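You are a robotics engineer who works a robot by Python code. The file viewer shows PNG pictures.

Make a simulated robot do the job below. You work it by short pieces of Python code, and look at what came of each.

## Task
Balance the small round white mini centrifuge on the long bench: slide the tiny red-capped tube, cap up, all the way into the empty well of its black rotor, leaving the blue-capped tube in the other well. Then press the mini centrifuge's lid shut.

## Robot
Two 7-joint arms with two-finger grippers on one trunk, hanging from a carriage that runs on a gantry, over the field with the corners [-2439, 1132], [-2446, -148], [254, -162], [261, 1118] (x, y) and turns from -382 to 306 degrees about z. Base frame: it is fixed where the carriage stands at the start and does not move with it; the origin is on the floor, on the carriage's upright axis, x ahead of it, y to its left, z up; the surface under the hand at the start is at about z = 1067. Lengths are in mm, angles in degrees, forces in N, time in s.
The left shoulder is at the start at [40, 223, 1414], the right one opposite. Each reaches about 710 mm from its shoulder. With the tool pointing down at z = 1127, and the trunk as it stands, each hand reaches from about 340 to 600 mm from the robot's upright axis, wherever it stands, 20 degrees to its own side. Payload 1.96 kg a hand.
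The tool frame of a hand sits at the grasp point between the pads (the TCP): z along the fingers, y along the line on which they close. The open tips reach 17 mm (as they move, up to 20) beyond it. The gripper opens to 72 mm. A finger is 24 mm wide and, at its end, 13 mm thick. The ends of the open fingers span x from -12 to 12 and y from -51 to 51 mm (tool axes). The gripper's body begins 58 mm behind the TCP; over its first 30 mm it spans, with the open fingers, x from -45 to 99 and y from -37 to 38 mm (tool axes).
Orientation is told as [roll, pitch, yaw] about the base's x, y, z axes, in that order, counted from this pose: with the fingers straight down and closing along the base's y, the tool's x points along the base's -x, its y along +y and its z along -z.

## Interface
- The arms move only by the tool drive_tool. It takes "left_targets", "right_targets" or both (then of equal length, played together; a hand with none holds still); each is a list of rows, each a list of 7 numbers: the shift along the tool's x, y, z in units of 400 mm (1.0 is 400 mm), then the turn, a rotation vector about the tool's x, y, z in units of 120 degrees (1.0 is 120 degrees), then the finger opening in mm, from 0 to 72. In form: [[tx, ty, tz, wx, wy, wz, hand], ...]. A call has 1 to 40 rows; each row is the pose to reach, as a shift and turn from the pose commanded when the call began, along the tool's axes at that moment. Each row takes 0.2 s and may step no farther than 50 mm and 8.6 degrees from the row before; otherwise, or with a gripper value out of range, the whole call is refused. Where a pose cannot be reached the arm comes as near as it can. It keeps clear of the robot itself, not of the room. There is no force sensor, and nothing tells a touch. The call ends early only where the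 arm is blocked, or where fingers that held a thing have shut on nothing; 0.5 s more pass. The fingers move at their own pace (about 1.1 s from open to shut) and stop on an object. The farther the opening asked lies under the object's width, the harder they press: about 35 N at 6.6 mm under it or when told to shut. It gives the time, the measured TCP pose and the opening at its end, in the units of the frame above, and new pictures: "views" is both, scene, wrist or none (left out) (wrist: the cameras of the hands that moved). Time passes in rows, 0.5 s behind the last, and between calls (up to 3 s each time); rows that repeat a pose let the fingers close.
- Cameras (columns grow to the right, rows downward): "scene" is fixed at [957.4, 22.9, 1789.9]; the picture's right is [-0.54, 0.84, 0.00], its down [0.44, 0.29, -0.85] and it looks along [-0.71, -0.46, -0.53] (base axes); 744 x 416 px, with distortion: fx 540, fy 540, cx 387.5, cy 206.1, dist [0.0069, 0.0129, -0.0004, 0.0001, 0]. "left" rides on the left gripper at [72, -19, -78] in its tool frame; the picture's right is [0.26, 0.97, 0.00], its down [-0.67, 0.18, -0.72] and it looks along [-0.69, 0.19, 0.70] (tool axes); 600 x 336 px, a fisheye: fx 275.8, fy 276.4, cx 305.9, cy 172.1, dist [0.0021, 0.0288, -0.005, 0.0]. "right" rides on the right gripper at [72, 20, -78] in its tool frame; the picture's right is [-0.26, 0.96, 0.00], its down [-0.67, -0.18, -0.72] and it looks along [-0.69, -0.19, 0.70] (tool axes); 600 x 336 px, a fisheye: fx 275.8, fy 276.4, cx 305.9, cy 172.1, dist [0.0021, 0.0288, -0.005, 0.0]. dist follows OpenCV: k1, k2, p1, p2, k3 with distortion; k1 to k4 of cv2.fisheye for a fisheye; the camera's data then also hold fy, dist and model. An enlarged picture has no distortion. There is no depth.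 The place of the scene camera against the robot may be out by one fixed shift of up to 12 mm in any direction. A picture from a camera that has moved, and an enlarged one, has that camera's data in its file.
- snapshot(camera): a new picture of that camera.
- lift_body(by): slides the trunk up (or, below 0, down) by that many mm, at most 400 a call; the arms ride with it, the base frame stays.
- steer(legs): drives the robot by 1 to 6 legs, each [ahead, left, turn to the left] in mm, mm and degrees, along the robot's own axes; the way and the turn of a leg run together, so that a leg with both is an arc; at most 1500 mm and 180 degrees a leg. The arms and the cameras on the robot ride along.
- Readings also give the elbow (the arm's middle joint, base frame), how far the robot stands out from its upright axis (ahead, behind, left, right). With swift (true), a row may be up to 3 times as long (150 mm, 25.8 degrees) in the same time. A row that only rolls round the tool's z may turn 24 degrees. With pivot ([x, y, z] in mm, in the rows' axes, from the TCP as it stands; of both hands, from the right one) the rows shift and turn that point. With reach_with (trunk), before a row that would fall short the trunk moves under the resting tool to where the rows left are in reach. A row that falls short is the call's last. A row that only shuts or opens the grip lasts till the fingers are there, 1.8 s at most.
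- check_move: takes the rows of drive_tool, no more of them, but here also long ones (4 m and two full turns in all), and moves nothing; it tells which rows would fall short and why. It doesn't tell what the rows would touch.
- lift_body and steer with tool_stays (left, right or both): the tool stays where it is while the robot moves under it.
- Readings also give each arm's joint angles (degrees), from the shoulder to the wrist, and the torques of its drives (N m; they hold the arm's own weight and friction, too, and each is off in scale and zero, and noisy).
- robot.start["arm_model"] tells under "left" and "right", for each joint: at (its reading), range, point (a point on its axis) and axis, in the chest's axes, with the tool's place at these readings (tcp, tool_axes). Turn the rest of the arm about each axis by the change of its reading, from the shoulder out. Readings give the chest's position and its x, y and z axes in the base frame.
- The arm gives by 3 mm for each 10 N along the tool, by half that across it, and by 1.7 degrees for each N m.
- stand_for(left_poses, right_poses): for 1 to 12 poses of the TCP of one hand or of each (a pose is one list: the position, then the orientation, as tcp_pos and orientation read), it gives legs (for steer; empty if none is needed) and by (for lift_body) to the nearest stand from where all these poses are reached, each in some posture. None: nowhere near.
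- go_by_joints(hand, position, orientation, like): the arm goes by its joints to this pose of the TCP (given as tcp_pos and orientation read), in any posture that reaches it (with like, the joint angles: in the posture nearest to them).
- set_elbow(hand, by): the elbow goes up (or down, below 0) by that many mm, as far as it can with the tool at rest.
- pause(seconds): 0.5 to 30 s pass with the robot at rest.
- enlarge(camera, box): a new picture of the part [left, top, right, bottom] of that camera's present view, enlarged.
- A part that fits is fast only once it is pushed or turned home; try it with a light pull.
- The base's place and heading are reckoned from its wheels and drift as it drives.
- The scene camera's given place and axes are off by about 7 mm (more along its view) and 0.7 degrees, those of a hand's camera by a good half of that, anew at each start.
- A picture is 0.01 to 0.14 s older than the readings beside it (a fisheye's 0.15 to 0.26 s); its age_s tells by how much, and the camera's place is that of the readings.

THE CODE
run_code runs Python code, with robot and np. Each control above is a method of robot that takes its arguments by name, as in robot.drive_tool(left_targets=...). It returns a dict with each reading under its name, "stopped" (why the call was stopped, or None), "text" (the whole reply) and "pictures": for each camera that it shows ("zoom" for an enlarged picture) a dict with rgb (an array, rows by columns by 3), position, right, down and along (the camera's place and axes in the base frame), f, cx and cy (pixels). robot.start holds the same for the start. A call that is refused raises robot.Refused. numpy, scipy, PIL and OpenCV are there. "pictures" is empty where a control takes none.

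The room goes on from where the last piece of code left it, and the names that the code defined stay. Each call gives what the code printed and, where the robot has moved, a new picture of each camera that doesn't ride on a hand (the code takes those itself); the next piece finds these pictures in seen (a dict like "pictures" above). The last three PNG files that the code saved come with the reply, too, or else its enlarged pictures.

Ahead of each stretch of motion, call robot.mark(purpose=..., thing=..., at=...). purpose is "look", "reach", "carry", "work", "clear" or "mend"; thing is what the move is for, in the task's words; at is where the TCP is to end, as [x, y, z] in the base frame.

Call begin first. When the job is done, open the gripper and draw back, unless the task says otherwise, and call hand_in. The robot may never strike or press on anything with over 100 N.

Request:
begin()

```text
The code runs in /workdir/runs/start0.
time_s: 0.0
left_tcp_pos: [250.1, -49.0, 1394.0]
left_orientation: [0.0, 0.0, -0.1]
left_width: 72.0
left_joint angles: [149.0, -4.7, 81.4, 96.7, 63.8, -56.2, 20.7]
left_joint torques: [7.08, 5.79, 2.53, -4.66, -0.03, 0.05, -0.04]
left_elbow: [176.2, 176.3, 1633.0]
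right_tcp_pos: [293.6, -416.8, 1460.9]
right_orientation: [-0.1, 0.0, 0.0]
right_width: 72.1
right_joint angles: [168.9, -1.9, -53.5, 96.4, -41.3, -74.7, -12.6]
right_joint torques: [6.88, -4.6, -1.12, -5.13, 0.01, 0.01, 0.07]
right_elbow: [107.1, -236.4, 1665.2]
trunk travel left (down, up): [-737.0, 103.0]
robot x, y, heading: [2.3, -1.0, -0.3]
stands out: [339.0, 94.0, 278.0, 468.0]
chest position: [0.5, -0.7, 1413.7]
chest axes: [[1.0, 0.0, 0.0], [0.0, 1.0, 0.0], [0.0, 0.0, 1.0]]
at 0 s; pictures: scene
```

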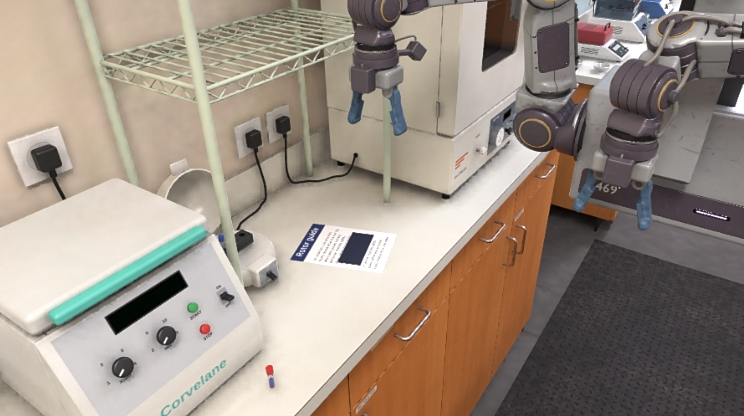

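```python
from PIL import Image
print(robot.start.keys())
print(robot.start['arm_model'])
s=robot.start['pictures']['scene']
print({k:v for k,v in s.items() if k!='rgb'})
def save(p,name,scale=1):
    im=Image.fromarray(p['rgb'].astype(np.uint8))
    if scale!=1: im=im.resize((int(im.width*scale),int(im.height*scale)),Image.LANCZOS)
    im.save(name)
z1=robot.enlarge(camera='scene',box=[150,150,330,310])['pictures']['zoom']
save(z1,'z1.png')
print({k:v for k,v in z1.items() if k!='rgb'}, z1['rgb'].shape)
L0=robot.snapshot(camera='left')['pictures']['left']
R0=robot.snapshot(camera='right')['pictures']['right']
save(L0,'l0.png',2);save(R0,'r0.png',2)
print({k:v for k,v in R0.items() if k!='rgb'})
```

```text
dict_keys(['stopped', 'text', 'time_s', 'left_tcp_pos', 'left_orientation', 'left_width', 'left_joint angles', 'left_joint torques', 'left_elbow', 'right_tcp_pos', 'right_orientation', 'right_width', 'right_joint angles', 'right_joint torques', 'right_elbow', 'trunk travel left (down, up)', 'robot x, y, heading', 'stands out', 'chest position', 'chest axes', 'pictures', 'arm_model'])
{'left': {'at': [148.99, -4.7, 81.37, 96.69, 63.82, -56.23, 20.68], 'range': [[-66.0, 170.0], [-23.0, 147.0], [-147.0, 147.0], [2.0, 144.0], [-84.0, 84.0], [-115.0, 115.0], [-172.0, 172.0]], 'point': [[40.0, 157.9, 0.0], [40.0, 222.7, 0.0], [80.1, 216.3, 66.8], [176.2, 174.0, 218.5], [196.0, -29.2, 191.6], [250.0, -49.6, 153.0], [250.0, -49.6, 98.0]], 'axis': [[0.0, -1.0, 0.0], [-0.8571, 0.0, 0.5151], [-0.5134, 0.082, -0.8542], [0.8537, 0.1495, -0.4988], [0.52, -0.1963, 0.8313], [-0.3531, -0.9356, 0.0], [0.0, 0.0, 1.0]], 'slides': [False, False, False, False, False, False, False], 'tcp': [250.0, -49.6, -20.0], 'tool_axes': [[-1.0, 0.0, 0.0], [0.0, 1.0, 0.0], [0.0, 0.0, -1.0]]}, 'right':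 {'at': [168.89, -1.85, -53.53, 96.43, -41.33, -74.7, -12.58], 'range': [[-66.0, 170.0], [-23.0, 147.0], [-147.0, 147.0], [2.0, 144.0], [-84.0, 84.0], [-115.0, 115.0], [-172.0, 172.0]], 'point': [[40.0, -157.9, 0.0], [40.0, -222.7, 0.0], [55.1, -220.2, 76.7], [106.5, -236.6, 253.1], [228.5, -401.8, 239.4], [293.9, -416.4, 221.1], [293.9, -416.4, 166.1]], 'axis': [[0.0, -1.0, 0.0], [0.9813, 0.0, -0.1927], [0.1926, 0.0323, 0.9807], [0.7854, 0.5941, -0.1738], [-0.2573, 0.0579, -0.9646], [-0.2179, -0.976, -0.0005], [0.0003, 0.0005, -1.0]], 'slides': [False, False, False, False, False, False, False], 'tcp': [293.9, -416.4, 48.1], 'tool_axes': [[-1.0, 0.0001, -0.0003], [0.0001, 1.0, 0.0005], [0.0003, 0.0005, -1.0]]}}
{'position': array([ 957.4,   22.9, 1789.9]), 'right': array([-0.5438,  0.8392,  0.    ]), 'down': array([ 0.4443,  0.2879, -0.8484]), 'along': array([-0.712 , -0.4613, -0.5294]), 'f': 540.0, 'cx': 387.5, 'cy': 206.1, 'fy': 540.0, 'dist': array([ 0.0069,  0.0129, -0.0004,  0.0001,  0.    ]), 'model': 'radial', 'age_s': 0.094}
{'position': array([ 957.4,   22.9, 1789.9]), 'right': array([-0.5438,  0.8392,  0.    ]), 'down': array([ 0.4443,  0.2879, -0.8484]), 'along': array([-0.712 , -0.4613, -0.5294]), 'f': 1407.8, 'cx': 755.9, 'cy': 146.1, 'age_s': 0.094} (417, 744, 3)
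{'position': array([ 222.5, -397.3, 1541.1]), 'right': array([ 2.638e-01,  9.645e-01, -4.000e-04]), 'down': array([ 0.6743, -0.1841,  0.7151]), 'along': array([ 0.6897, -0.1889, -0.699 ]), 'f': 275.8, 'cx': 305.9, 'cy': 172.1, 'fy': 276.4, 'dist': array([ 0.0021,  0.0288, -0.005 ,  0.    ]), 'model': 'fisheye', 'age_s': 0.187}
at 0 s; pictures: z1.png, l0.png, r0.png
```

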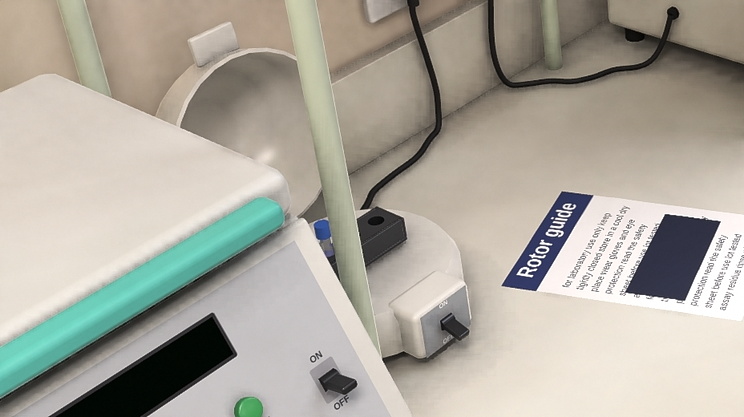

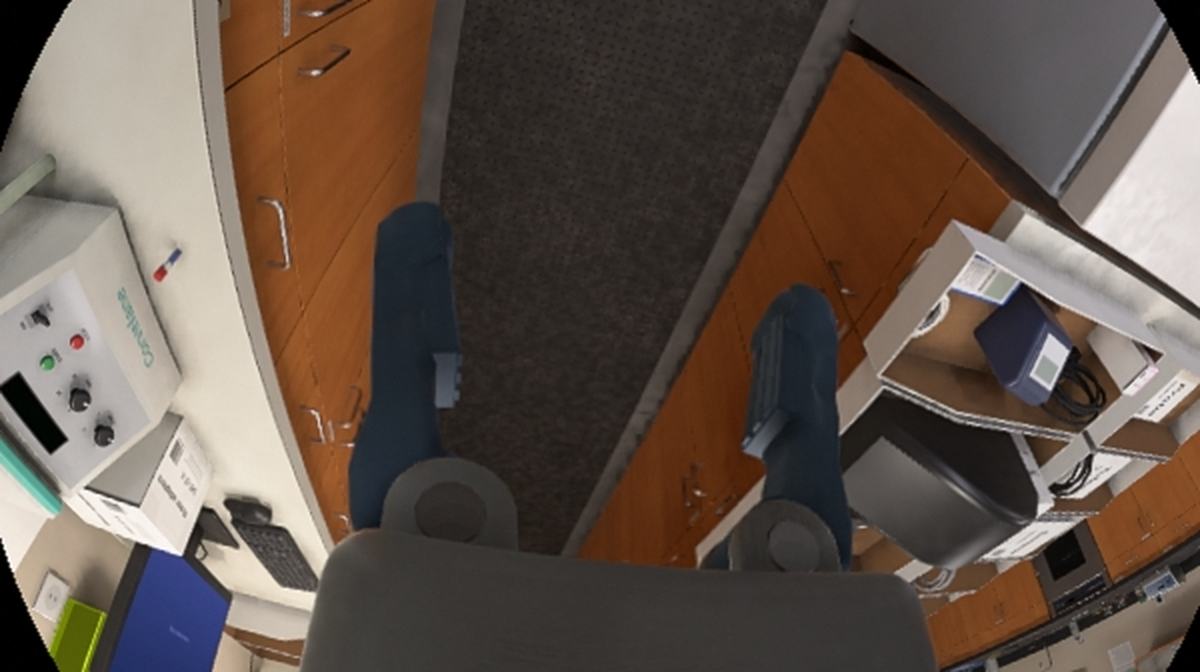

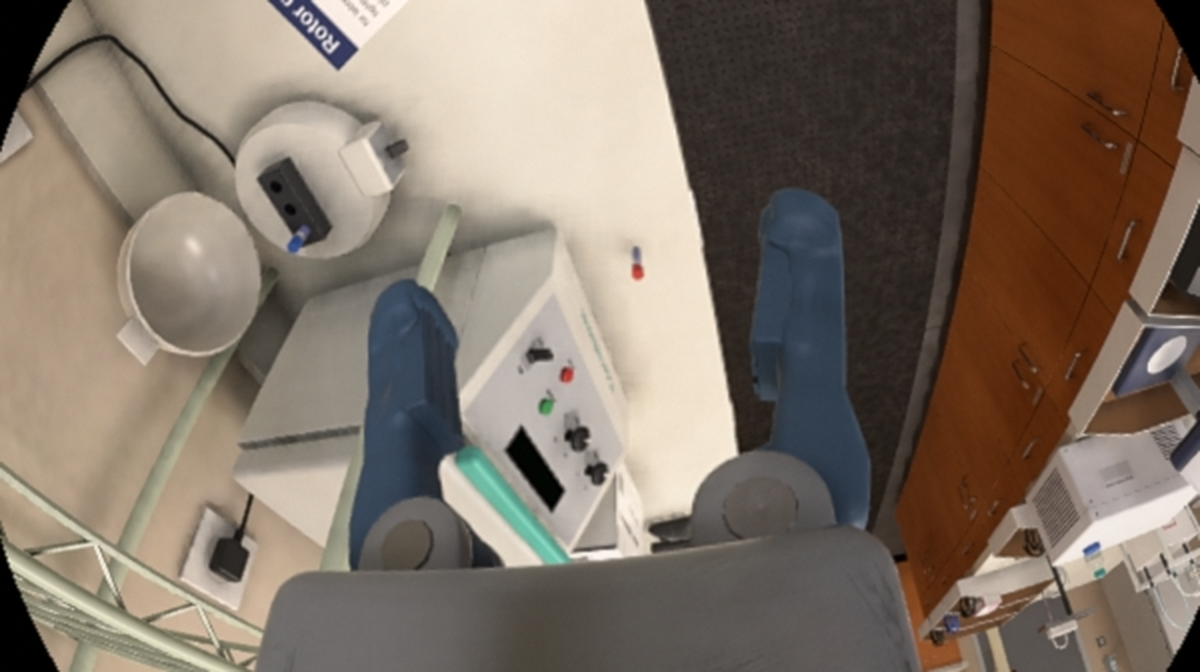

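```python
import cv2
from scipy.spatial.transform import Rotation as Rot
def ray(p,u,v):
    f=p['f'];fy=p.get('fy',f)
    K=np.array([[f,0,p['cx']],[0,fy,p['cy']],[0,0,1.]])
    pt=np.array([[[u,v]]],float)
    m=p.get('model')
    if m=='fisheye': x,y=cv2.fisheye.undistortPoints(pt,K,np.array(p['dist'],float))[0,0]
    elif m=='radial': x,y=cv2.undistortPoints(pt,K,np.array(p['dist'],float))[0,0]
    else: x,y=(u-p['cx'])/f,(v-p['cy'])/fy
    d=x*np.array(p['right'])+y*np.array(p['down'])+np.array(p['along'])
    return np.array(p['position'],float),d/np.linalg.norm(d)
def onz(p,u,v,z):
    o,d=ray(p,u,v);return o+d*(z-o[2])/d[2]
def tri(*obs):
    A=np.zeros((3,3));b=np.zeros(3);rs=[]
    for p,u,v in obs:
        o,d=ray(p,u,v);M=np.eye(3)-np.outer(d,d);A+=M;b+=M@o;rs.append((o,M))
    X=np.linalg.solve(A,b)
    return X.round(1),[round(float(np.linalg.norm(M@(X-o))),1) for o,M in rs]
def proj(p,X):
    d=np.array(X,float)-p['position']
    c=np.array([d@p['right'],d@p['down'],d@p['along']])
    f=p['f'];fy=p.get('fy',f);m=p.get('model')
    if m=='fisheye':
        r=np.hypot(c[0],c[1]);th=np.arctan2(r,c[2]);k=p['dist']
        td=th*(1+k[0]*th**2+k[1]*th**4+k[2]*th**6+k[3]*th**8)
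        x,y=c[0]/r*td,c[1]/r*td
    else:
        x,y=c[0]/c[2],c[1]/c[2]
        if m=='radial':
            k=p['dist'];r2=x*x+y*y;s=1+k[0]*r2+k[1]*r2*r2
            x,y=x*s+2*k[2]*x*y+k[3]*(r2+2*x*x),y*s+k[2]*(r2+2*y*y)+2*k[3]*x*y
    return np.array([f*x+p['cx'],fy*y+p['cy']])
def zoom(cam,box,name=None,scale=1):
    z=robot.enlarge(camera=cam,box=[int(round(b)) for b in box])['pictures']['zoom']
    if name: save(z,name,scale)
    return z
S0=s
zr1=zoom('right',[105,40,215,135],'a.png',2)
zr2=zoom('right',[285,110,350,150],'b.png',2)
zs2=zoom('scene',[235,355,305,400],'c.png',2)
for z in (zr1,zr2,zs2): print(z['rgb'].shape,z['f'],z['cx'],z['cy'])
print(tri((S0,269.5,369),(R0,318.7,136),(L0,80,137)))
print(tri((S0,272,387),(R0,318,124),(L0,90,125)))
```

```text
(600, 600, 3) 962.8 931.2 672.8
(600, 600, 3) 2238.3 202.4 647.5
(417, 744, 3) 5008.5 1460.2 -1380.2
(array([ 560.2, -460.1, 1105.9]), [3.1, 3.1, 5.5])
(array([ 561. , -460.3, 1063.5]), [3.1, 3.1, 5.5])
at 0 s; pictures: a.png, b.png, c.png
```

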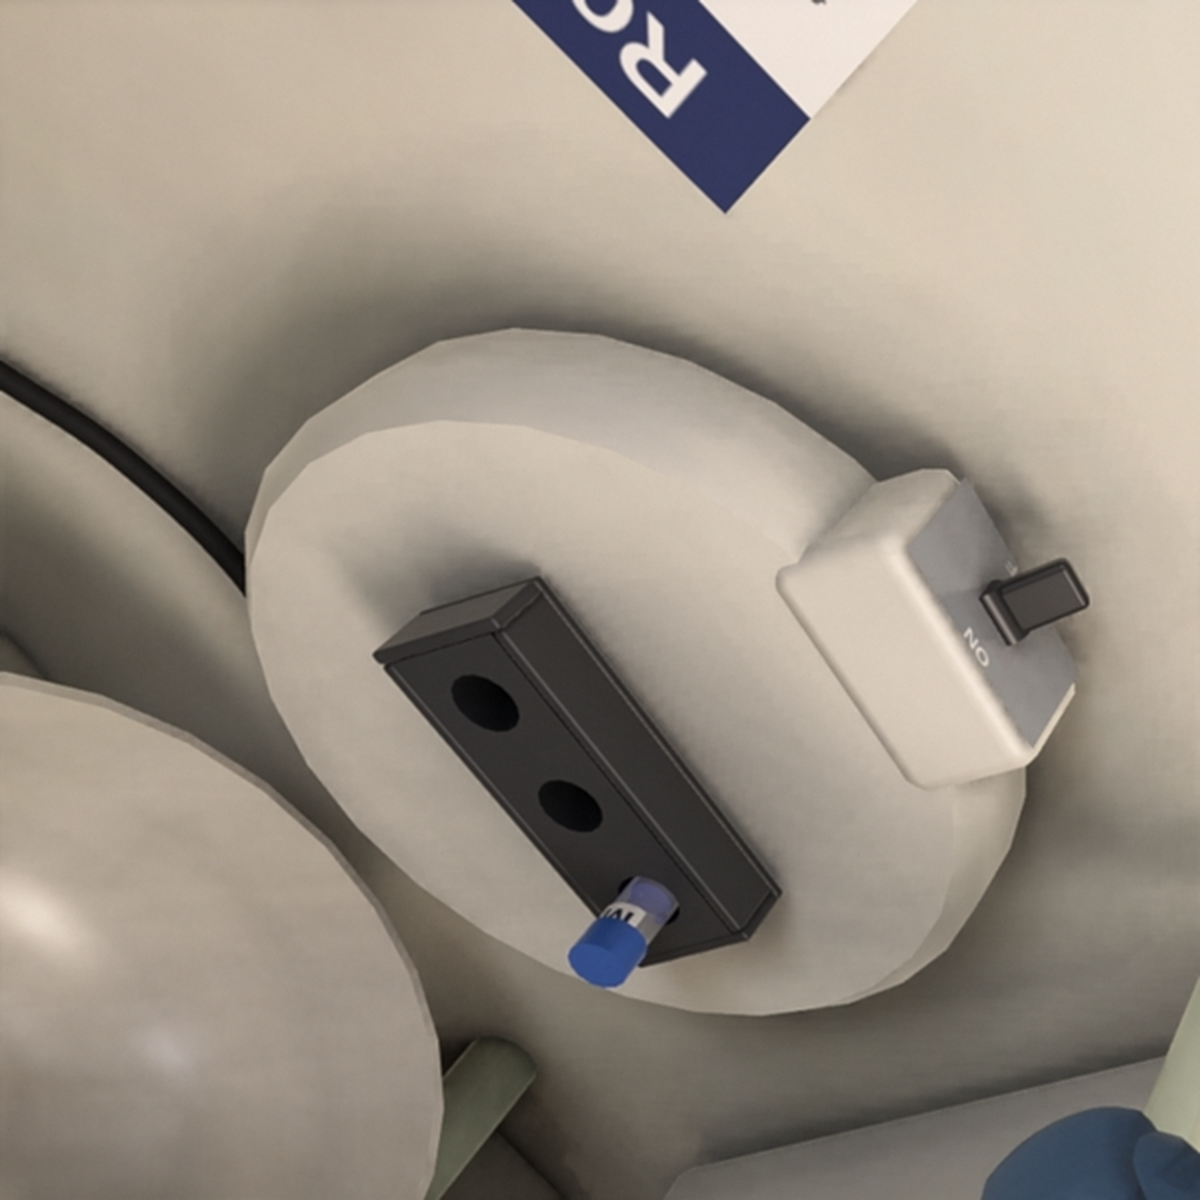

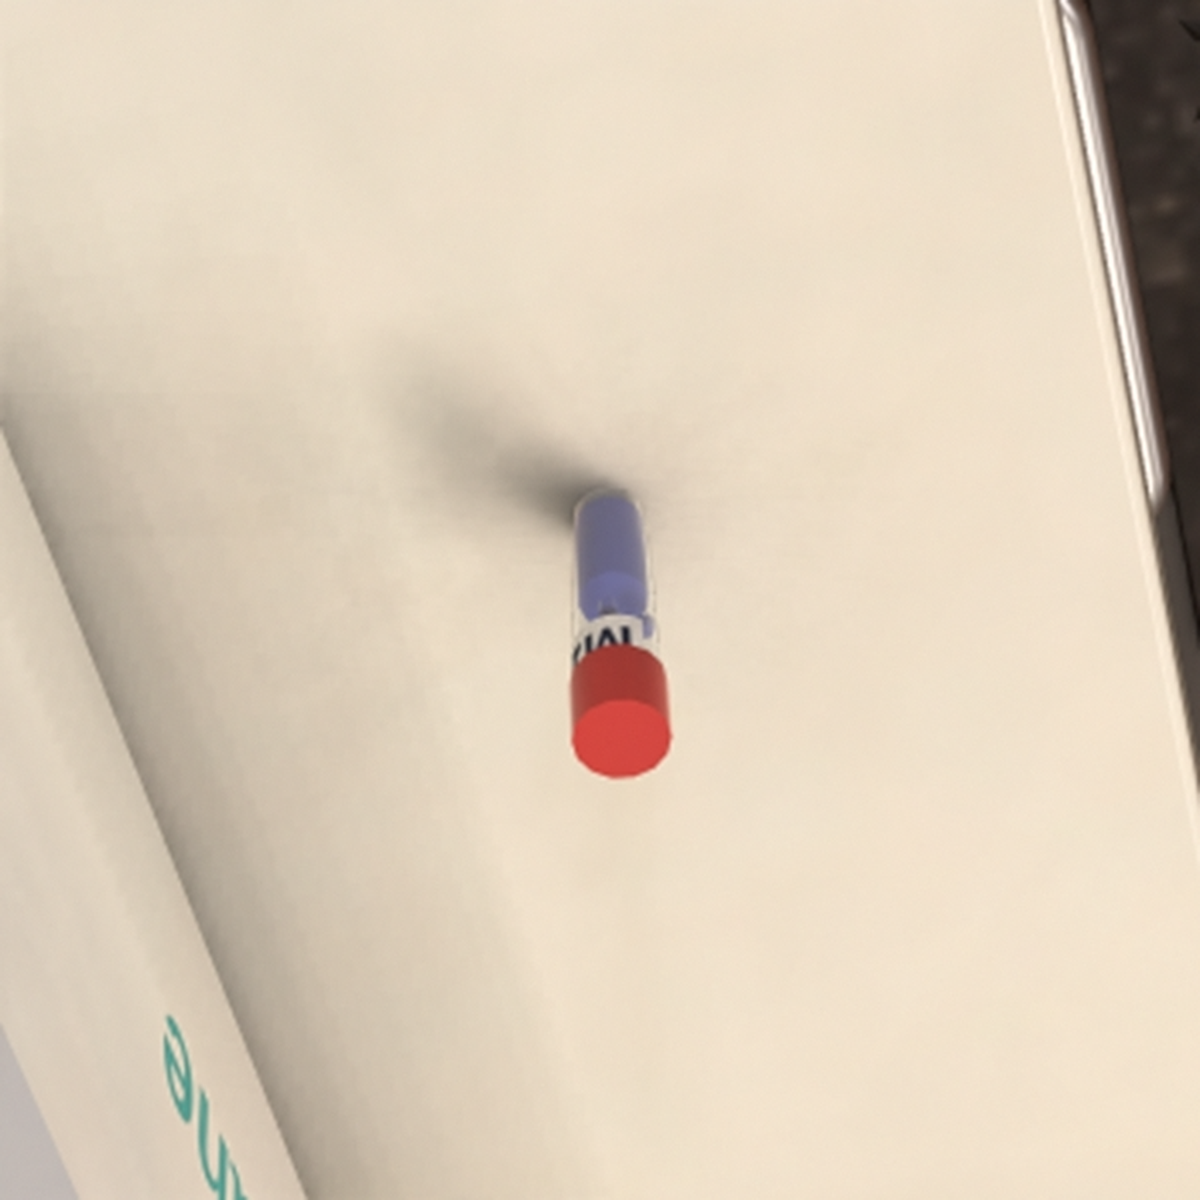

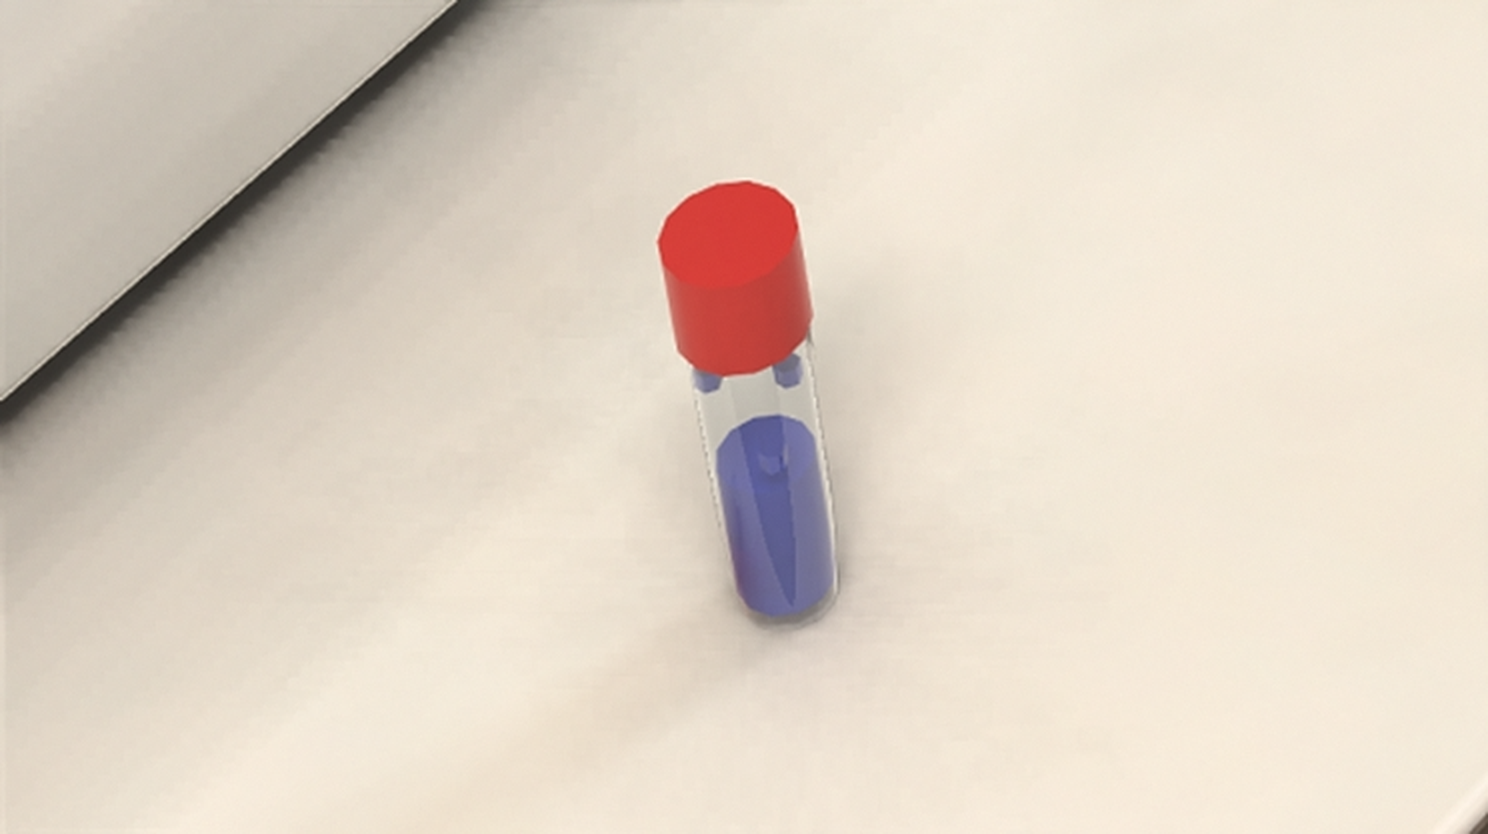

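```python
zs1=zoom('scene',[205,220,295,295],'a.png',2)
print(zs1['f'],zs1['cx'],zs1['cy'])
zr3=zoom('right',[45,80,145,195],'b.png',2)
print({k:v for k,v in zr3.items() if k!='rgb'})
save(S0,'c.png',2)
print('tube top',tri((zs2,728/2,235/2),(zr2,621/2,738/2)))
print('tube bot',tri((zs2,786/2,583/2),(zr2,609/2,520/2)))
print('well',tri((z1,376,220),(zr1,485/2,703/2)))
print('blue top',tri((z1,322,224),(zr1,601/2,962/2)))
print('paper corner',tri((z1,501.5,287),(zr1,725/2,212/2)))
```

```text
3000.7 1135.4 -77.1
{'position': array([ 222.5, -397.3, 1541.1]), 'right': array([ 2.638e-01,  9.645e-01, -4.000e-04]), 'down': array([ 0.6743, -0.1841,  0.7151]), 'along': array([ 0.6897, -0.1889, -0.699 ]), 'f': 804.8, 'cx': 1129.8, 'cy': 451.6, 'age_s': 0.187}
tube top (array([ 559. , -461.8, 1111.8]), [0.6, 0.6])
tube bot (array([ 559.1, -461.8, 1067. ]), [0.7, 0.7])
well (array([ 340.3, -745.6, 1137.7]), [2.7, 2.7])
blue top (array([ 392.4, -744.6, 1164.9]), [2.5, 2.5])
paper corner (array([ 280.5, -674.2, 1059.9]), [2.3, 2.3])
at 0 s; pictures: a.png, b.png, c.png
```

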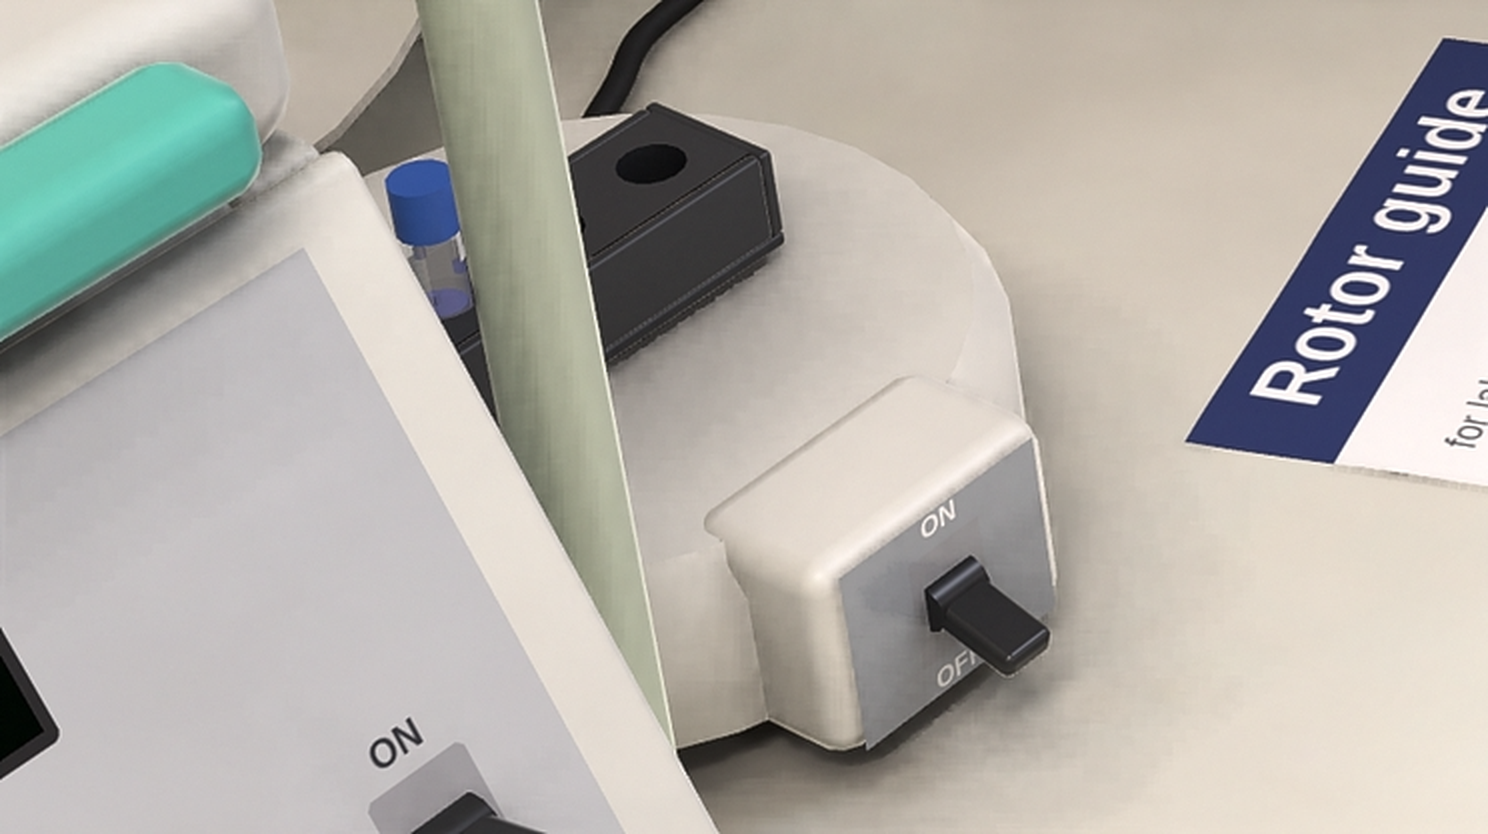

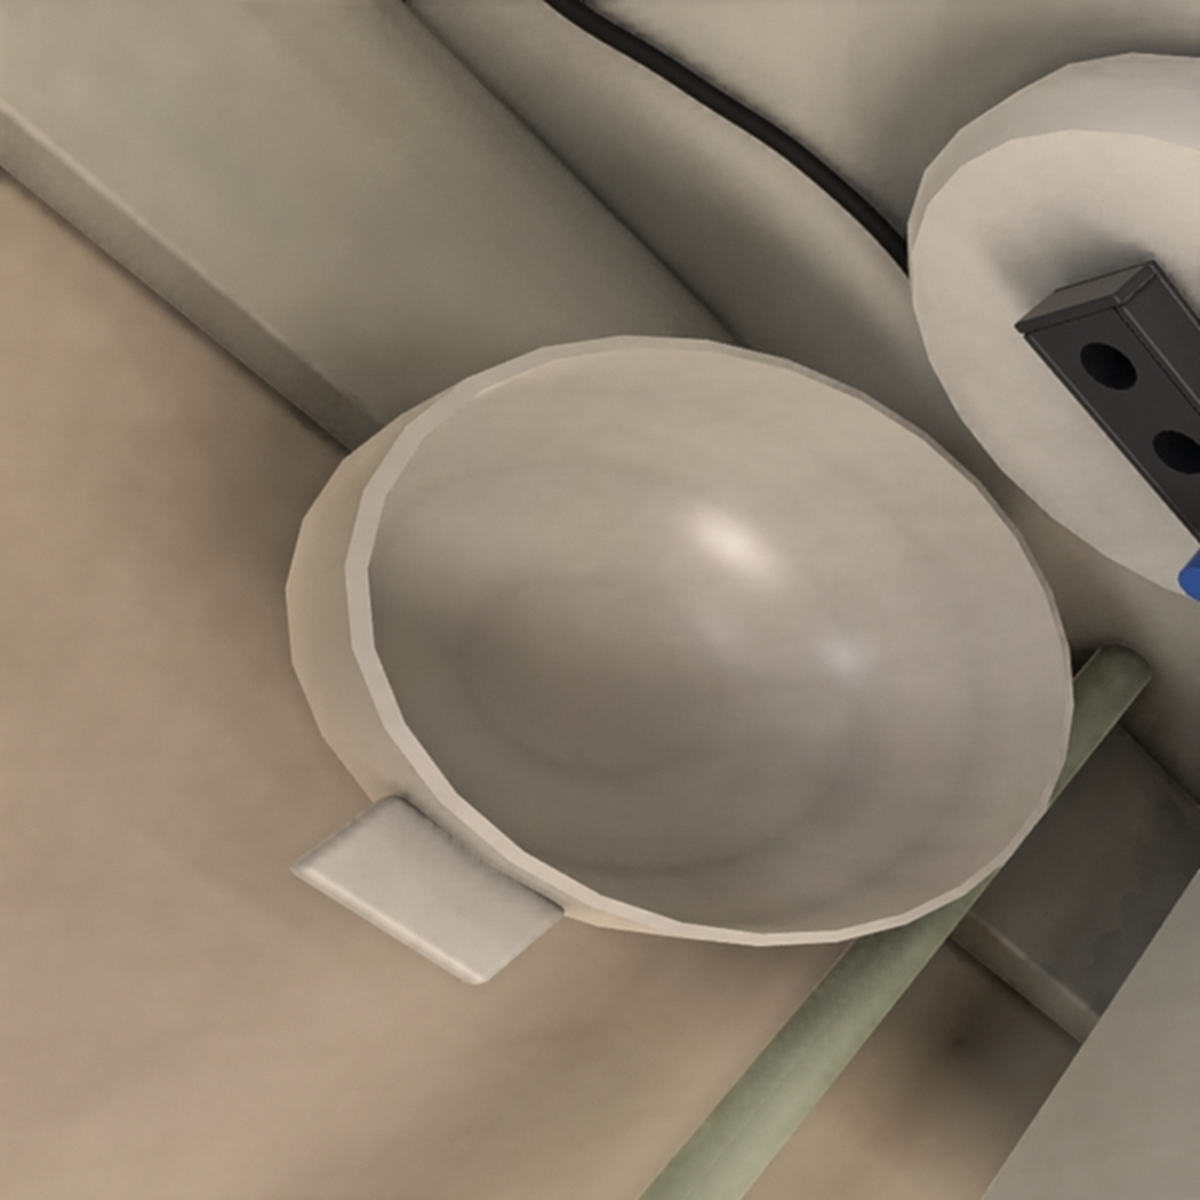

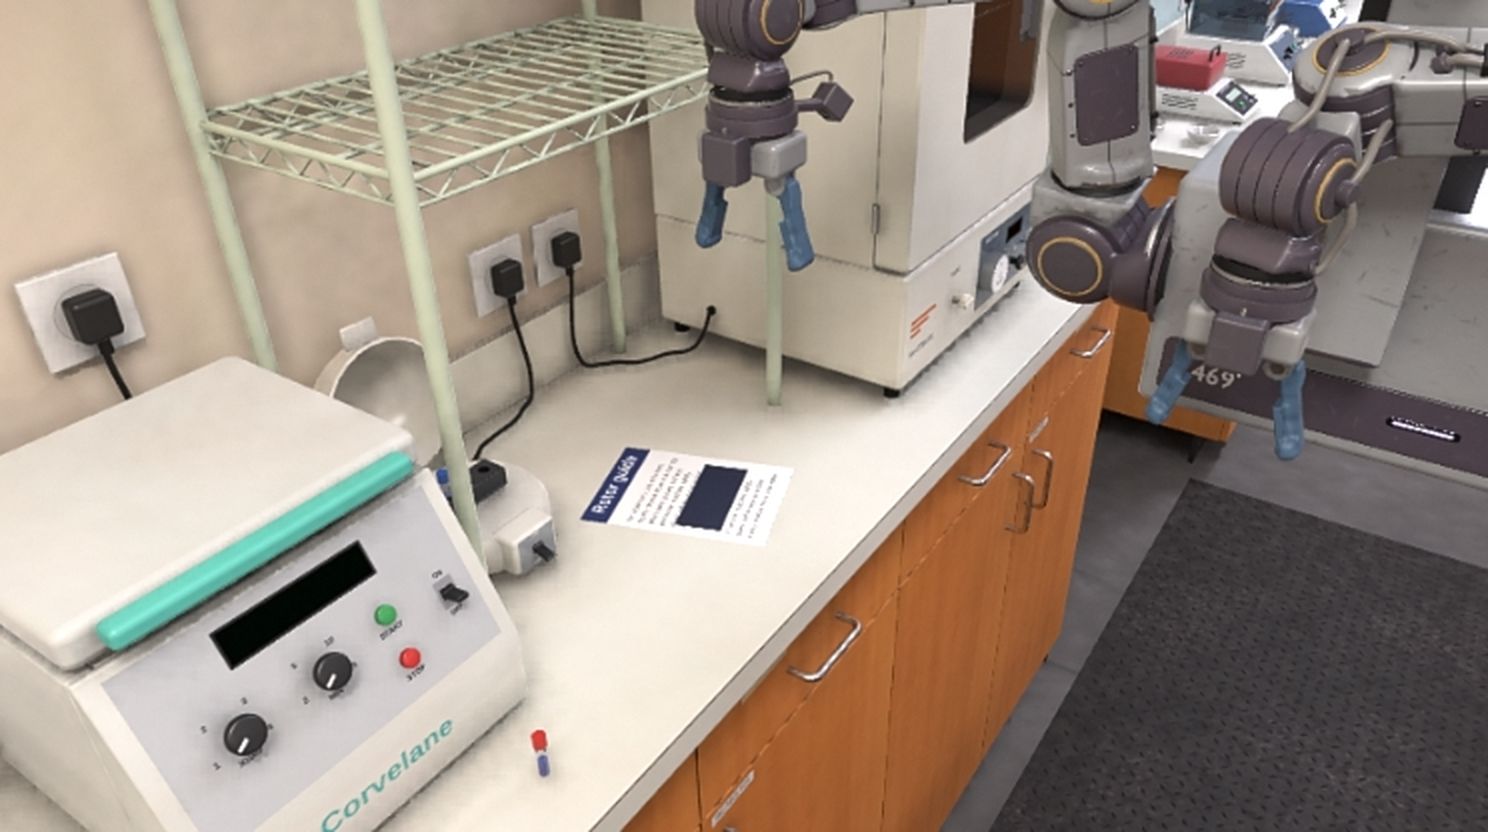

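```python
print('well',tri((zs1,651/2,163/2),(zr1,485/2,703/2)))
print('rotor corners',tri((zs1,654/2,103/2),(zr1,375/2,657/2)),tri((zs1,768/2,151/2),(zr1,497/2,624/2)),tri((zs1,783/2,240/2),(zr1,539/2,577/2)))
print('switch tip',tri((zs1,1045/2,630/2),(zr1,1066/2,562/2)))
print('tab corners',tri((z1,189,38),(zr3,480/2,983/2)),tri((z1,230,22),(zr3,292/2,869/2)))
print('tab base',tri((z1,197,66),(zr3,563/2,910/2)),tri((z1,239,49),(zr3,395/2,797/2)))
print('post front right foot',onz(R0,452/2,210/2,1065))
print('post back right foot',onz(zr3,1120/2,665/2,1065))
print('post front left foot',onz(S0,774/2,402/2,1065))
print('post back left foot',onz(S0,618/2,350/2,1065))
print('big cf corner',onz(R0,555/2,228/2,1065),onz(S0,523/2,700/2,1065),onz(L0,118/2,210/2,1065))
print('bench edge',onz(R0,645/2,0,1065),onz(R0,737/2,450/2,1065),onz(S0,590/2,830/2,1065),onz(S0,1085/2,310/2,1065))
def ony(p,u,v,y):
    o,d=ray(p,u,v);return o+d*(y-o[1])/d[1]
def onx(p,u,v,x):
    o,d=ray(p,u,v);return o+d*(x-o[0])/d[0]
pf=onz(R0,452/2,210/2,1065)
for uv in [(402,175),(408,205),(372,0),(470,520)]:
    print('post',ony(S0,uv[0]/2,uv[1]/2,pf[1]))
for uv in [(700,68),(700,92)]:
    print('shelf front',ony(S0,uv[0]/2,uv[1]/2,pf[1]))
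print('big handle end',tri((S0,405/2,462/2),(R0,465/2,455/2)))
print('big toggle',tri((S0,460/2,597/2),(R0,545/2,355/2),(L0,45/2,320/2)))
print('big stop',tri((S0,410/2,657/2),(R0,567/2,375/2),(L0,77/2,342/2)))
print('big start',tri((S0,386/2,614/2),(R0,546/2,406/2),(L0,47/2,362/2)))
print('big knob',tri((S0,333/2,672/2),(R0,577/2,438/2),(L0,79/2,400/2)))
print('wall foot',onz(zr3,410/2,0,1065),onz(zr3,735/2,340/2,1065))
zs3=zoom('scene',[310,0,460,150],'a.png',2)
zs4=zoom('scene',[140,145,250,245],'b.png',2)
zs5=zoom('scene',[560,40,700,240],'c.png',2)
```

```text
well (array([ 340.4, -745.8, 1137.2]), [2.8, 2.8])
rotor corners (array([ 325.1, -760.9, 1136.9]), [3.0, 3.0]) (array([ 325.9, -729.4, 1137.6]), [2.7, 2.7]) (array([ 325. , -730.4, 1115.7]), [2.7, 2.7])
switch tip (array([ 362.2, -630.9, 1088.1]), [1.1, 1.1])
tab corners (array([ 384.8, -870.8, 1288.8]), [3.5, 3.5]) (array([ 346.1, -871.7, 1287.3]), [4.9, 4.9])
tab base (array([ 385.2, -868.8, 1265.1]), [3.6, 3.6]) (array([ 346.6, -867.3, 1264.5]), [4.9, 4.9])
post front right foot [ 459.01424237 -632.49063609 1065.        ]
post back right foot [ 461.06495981 -897.0594378  1065.        ]
post front left foot [ -37.6480896  -623.31938923 1065.        ]
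post back left foot [ -35.98252583 -881.94725455 1065.        ]
big cf corner [ 511.76338429 -537.34940517 1065.        ] [ 509.3326899 -534.0054567 1065.       ] [ 518.22474384 -532.02349606 1065.        ]
bench edge [ 311.50713624 -393.66807234 1065.        ] [ 976.84163046 -397.04682358 1065.        ] [ 579.17586785 -394.52375059 1065.        ] [-510.96997526 -377.0469398  1065.        ]
post [ 456.56875406 -632.49063609 1513.32181291]
post [ 456.33257774 -632.49063609 1489.76380973]
post [ 453.62763762 -632.49063609 1636.45363523]
post [ 454.01280168 -632.49063609 1188.71890164]
shelf front [  82.67360297 -632.49063609 1511.78137561]
shelf front [  84.13076062 -632.49063609 1488.48946637]
big handle end (array([ 532.4, -597.7, 1313.6]), [2.8, 2.8])
big toggle (array([ 548.1, -543.5, 1208.5]), [2.2, 4.1, 4.4])
big stop (array([ 602.4, -543.3, 1187. ]), [2.2, 3.3, 4.6])
big start (array([ 601.5, -562.3, 1221.9]), [1.8, 3.1, 3.9])
big knob (array([ 661.7, -549.3, 1220.3]), [2.3, 4.9, 4.8])
wall foot [ 226.04708642 -914.13569311 1065.        ] [ 324.80795304 -918.16559558 1065.        ]
at 0 s; pictures: a.png, b.png, c.png
```

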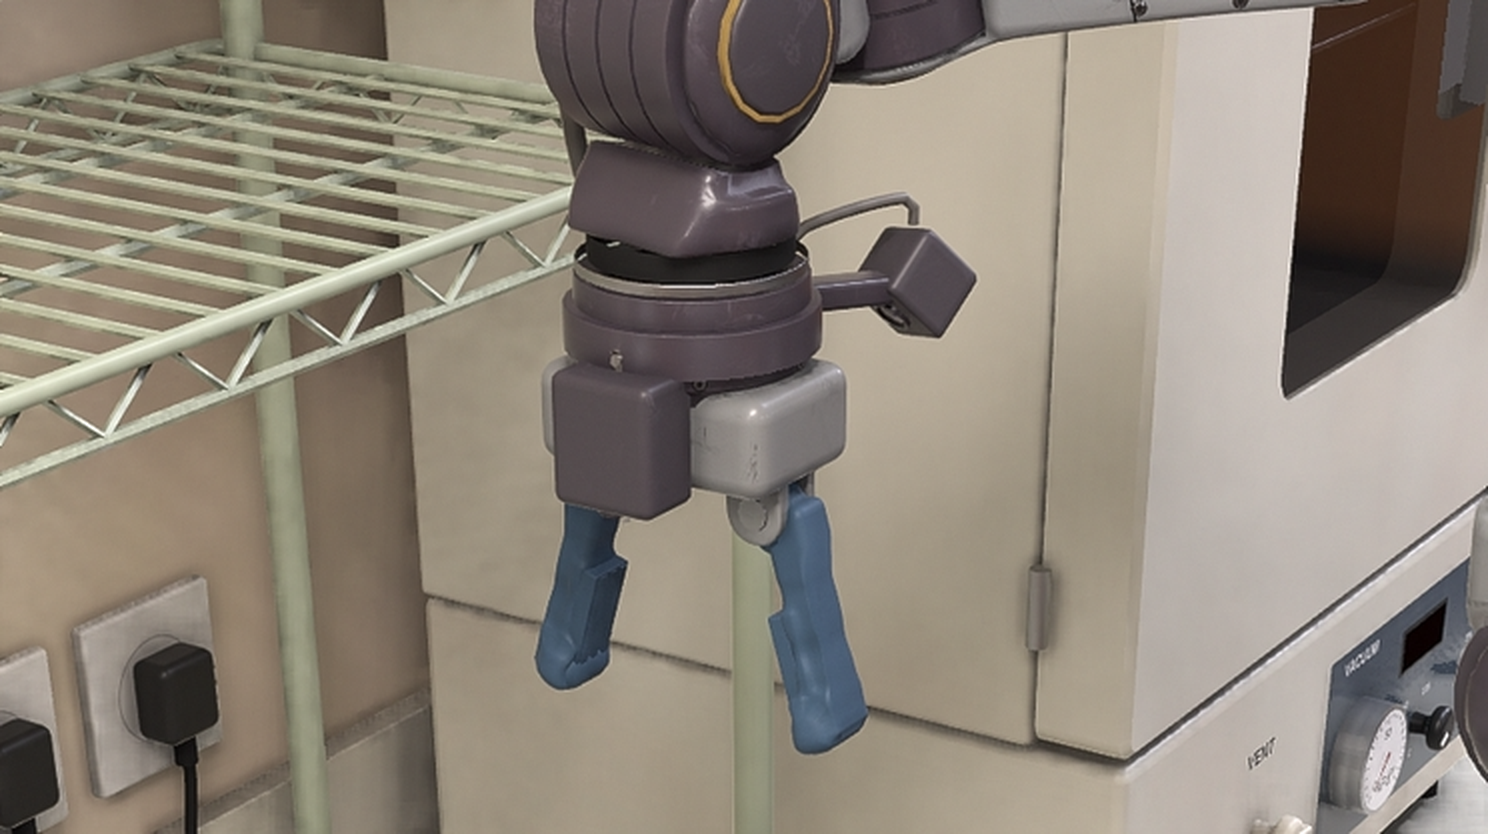

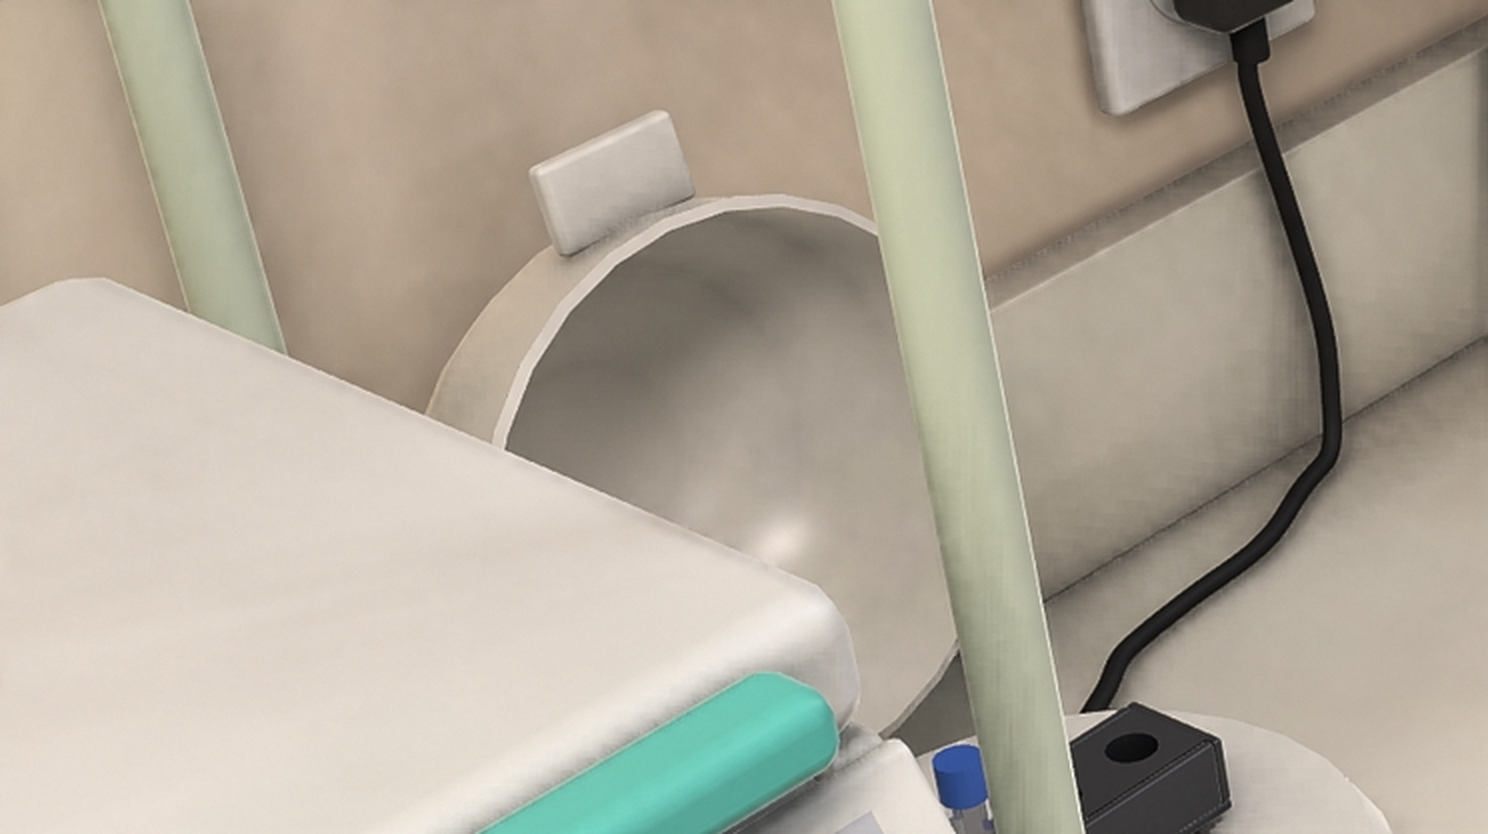

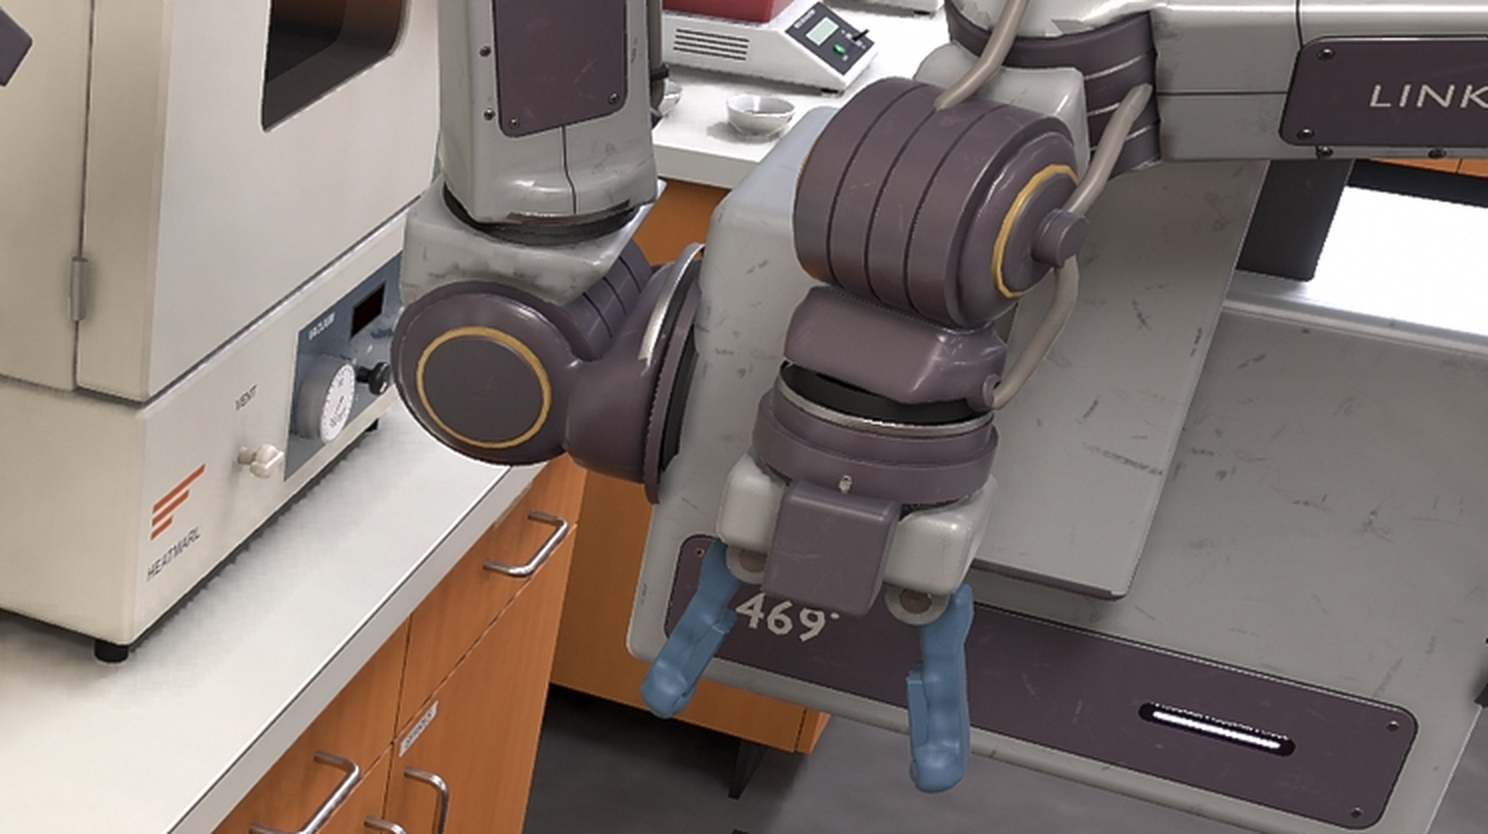

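```python
from scipy.optimize import least_squares
AM=robot.start['arm_model']['right']
P0=np.array(AM['point']);A0=np.array(AM['axis']);A0/=np.linalg.norm(A0,axis=1)[:,None];Q0=np.array(AM['at']);RG=np.array(AM['range'])
T0=np.array(AM['tcp']);RT0=np.array(AM['tool_axes']).T
def fk(q,chest=(0,0,0),h=0):
    R=Rot.from_euler('z',h,degrees=True).as_matrix();t=np.array(chest,float);pts=[]
    for i in range(7):
        pts.append(R@P0[i]+t)
        Ri=Rot.from_rotvec(A0[i]*np.radians(q[i]-Q0[i])).as_matrix()
        t=t+R@(P0[i]-Ri@P0[i]);R=R@Ri
    return R@T0+t,R@RT0,np.array(pts)
RD=np.diag([-1.,1,-1])
def o2R(o): return Rot.from_euler('xyz',o,degrees=True).as_matrix()@RD
def R2o(R): return Rot.from_matrix(R@RD).as_euler('xyz',degrees=True)
def ik(p,R,chest,h,q0):
    def f(q):
        pp,RR,_=fk(q,chest,h)
        return np.r_[pp-p,Rot.from_matrix(RR@R.T).as_rotvec()*300,(q-q0)*0.02]
    r=least_squares(f,np.clip(q0,RG[:,0]+1,RG[:,1]-1),bounds=(RG[:,0]+.5,RG[:,1]-.5))
    return r.x,np.linalg.norm(r.fun[:6])
np.set_printoptions(precision=1,suppress=True,linewidth=160)
for chest,h in [((170,-135,1200),15),((170,-135,1240),15),((200,-100,1200),10)]:
    print(chest,h);q=Q0.copy()
    print(' ride',fk(q,chest,h)[0])
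    for nm,p,o in [('pick',(559,-462,1112),(0,0,h)),('mid',(380,-520,1200),(0,0,0)),('well',(340,-746,1166),(0,0,0)),('well-30',(340,-746,1166),(0,0,-30)),('hook',(365,-878,1290),(-50,0,0)),('press',(366,-700,1185),(-20,0,0))]:
        q,e=ik(np.array(p),o2R(o),chest,h,q)
        pts=fk(q,chest,h)[2]
        print(' ',nm,q,round(e,1),'elbow',pts[3],'j5',pts[4],'j6',pts[5])
print(o2R((-50,0,0)))
print('trunk bottom',onx(zs5,630/2,650/2,90),onx(zs5,1400/2,830/2,90))
```

```text
(170, -135, 1200) 15
 ride [ 561.7 -461.1 1248.1]
  pick [154.1  -3.5 -55.4 115.3 -34.5 -46.5 -25.5] 0.0 elbow [ 392.  -313.3 1428.4] j5 [ 509.5 -452.7 1332.8] j6 [ 559.  -461.9 1285. ]
  mid [168.7 -17.8 -90.9 130.  -27.4 -65.5 -50.6] 0.0 elbow [ 300.6 -275.3 1451.7] j5 [ 340.  -471.1 1401.8] j6 [ 380.1 -519.9 1373. ]
  well [ 169.5   38.7 -118.8   71.8  -67.5  -60.4  -35.4] 0.1 elbow [ 333.8 -509.9 1387.5] j5 [ 290.9 -710.7 1373.2] j6 [ 340.1 -745.8 1339. ]
  well-30 [ 169.5   38.8 -119.    71.6  -67.9  -60.4   -5.2] 0.0 elbow [ 333.8 -510.3 1387.2] j5 [ 290.7 -711.1 1373.3] j6 [ 340.1 -745.9 1339. ]
  hook [ 150.3   39.  -129.4   63.8  -51.8  -19.7  -37.3] 0.0 elbow [ 388.9 -493.8 1373. ] j5 [ 346.4 -686.2 1432.3] j6 [ 365.1 -745.4 1401.2]
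  press [ 137.    21.8 -123.5  104.7  -69.   -30.7  -47.2] 0.0 elbow [ 440.  -415.4 1381. ] j5 [ 342.  -595.9 1394.8] j6 [ 366.1 -640.8 1347.5]
(170, -135, 1240) 15
 ride [ 561.7 -461.1 1288.1]
  pick [149.2  -1.2 -53.5 117.7 -32.7 -38.7 -27.1] 0.0 elbow [ 413.5 -318.  1455.7] j5 [ 516.5 -452.8 1339.2] j6 [ 559.  -461.9 1285. ]
  mid [166.5 -14.6 -89.7 135.9 -24.9 -56.1 -53.7] 0.0 elbow [ 314.9 -286.5 1491.9] j5 [ 345.9 -473.5 1411.7] j6 [ 380.1 -519.9 1373. ]
  well [ 169.5   36.6 -110.5   83.1  -44.1  -57.3  -53.4] 0.0 elbow [ 336.8 -503.3 1432.2] j5 [ 305.2 -698.9 1376.5] j6 [ 340.1 -745.9 1339. ]
  well-30 [ 169.5   36.6 -110.5   83.1  -44.1  -57.3  -23.4] 0.0 elbow [ 336.8 -503.4 1432.2] j5 [ 305.2 -699.  1376.5] j6 [ 340.1 -745.9 1339. ]
  hook [ 151.7   35.1 -116.4   75.6  -35.7  -18.5  -49.8] 0.0 elbow [ 391.  -482.5 1421. ] j5 [ 350.9 -684.2 1430.6] j6 [ 365.1 -745.4 1401.2]
  press [ 144.8   17.8 -110.4  112.4  -46.9  -29.2  -56.2] 0.0 elbow [ 419.5 -406.6 1441.8] j5 [ 347.2 -593.5 1394.8] j6 [ 366.1 -640.8 1347.5]
(200, -100, 1200) 10
 ride [ 561.7 -459.  1248.1]
  pick [154.   -3.1 -55.7 115.  -34.6 -46.6 -25.8] 0.0 elbow [ 406.3 -298.5 1428.1] j5 [ 510.5 -448.2 1332.8] j6 [ 559.  -461.9 1285. ]
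  mid [167.2 -13.4 -92.2 126.3 -29.7 -64.6 -54.9] 0.0 elbow [ 328.  -269.8 1453.7] j5 [ 344.  -468.6 1402.8] j6 [ 380.1 -519.9 1373. ]
  well [ 169.5   47.6 -121.2   54.5  -83.5  -57.6  -21.4] 7.9 elbow [ 328.8 -514.9 1358.3] j5 [ 286.7 -715.9 1372.9] j6 [ 341.2 -738.  1335.9]
  well-30 [ 169.5   47.6 -121.2   54.5  -83.5  -57.6    8.6] 7.9 elbow [ 328.8 -514.9 1358.3] j5 [ 286.8 -715.9 1372.9] j6 [ 341.2 -738.  1335.9]
  hook [ 151.8   46.9 -135.5   45.9  -59.9  -17.3  -26. ] 0.0 elbow [ 372.6 -502.3 1353.8] j5 [ 346.5 -688.8 1436.8] j6 [ 365.1 -745.4 1401.2]
  press [ 131.5   29.5 -126.9   94.6  -81.8  -23.9  -41.9] 0.0 elbow [ 452.2 -431.6 1355.4] j5 [ 345.1 -601.4 1400.8] j6 [ 366.1 -640.8 1347.5]
[[-1.   0.   0. ]
 [ 0.   0.6 -0.8]
 [ 0.  -0.8 -0.6]]
trunk bottom [  90.  -153.  1296.9] [  90.   126.7 1311.4]
at 0 s; pictures: none, as the robot has not moved
```

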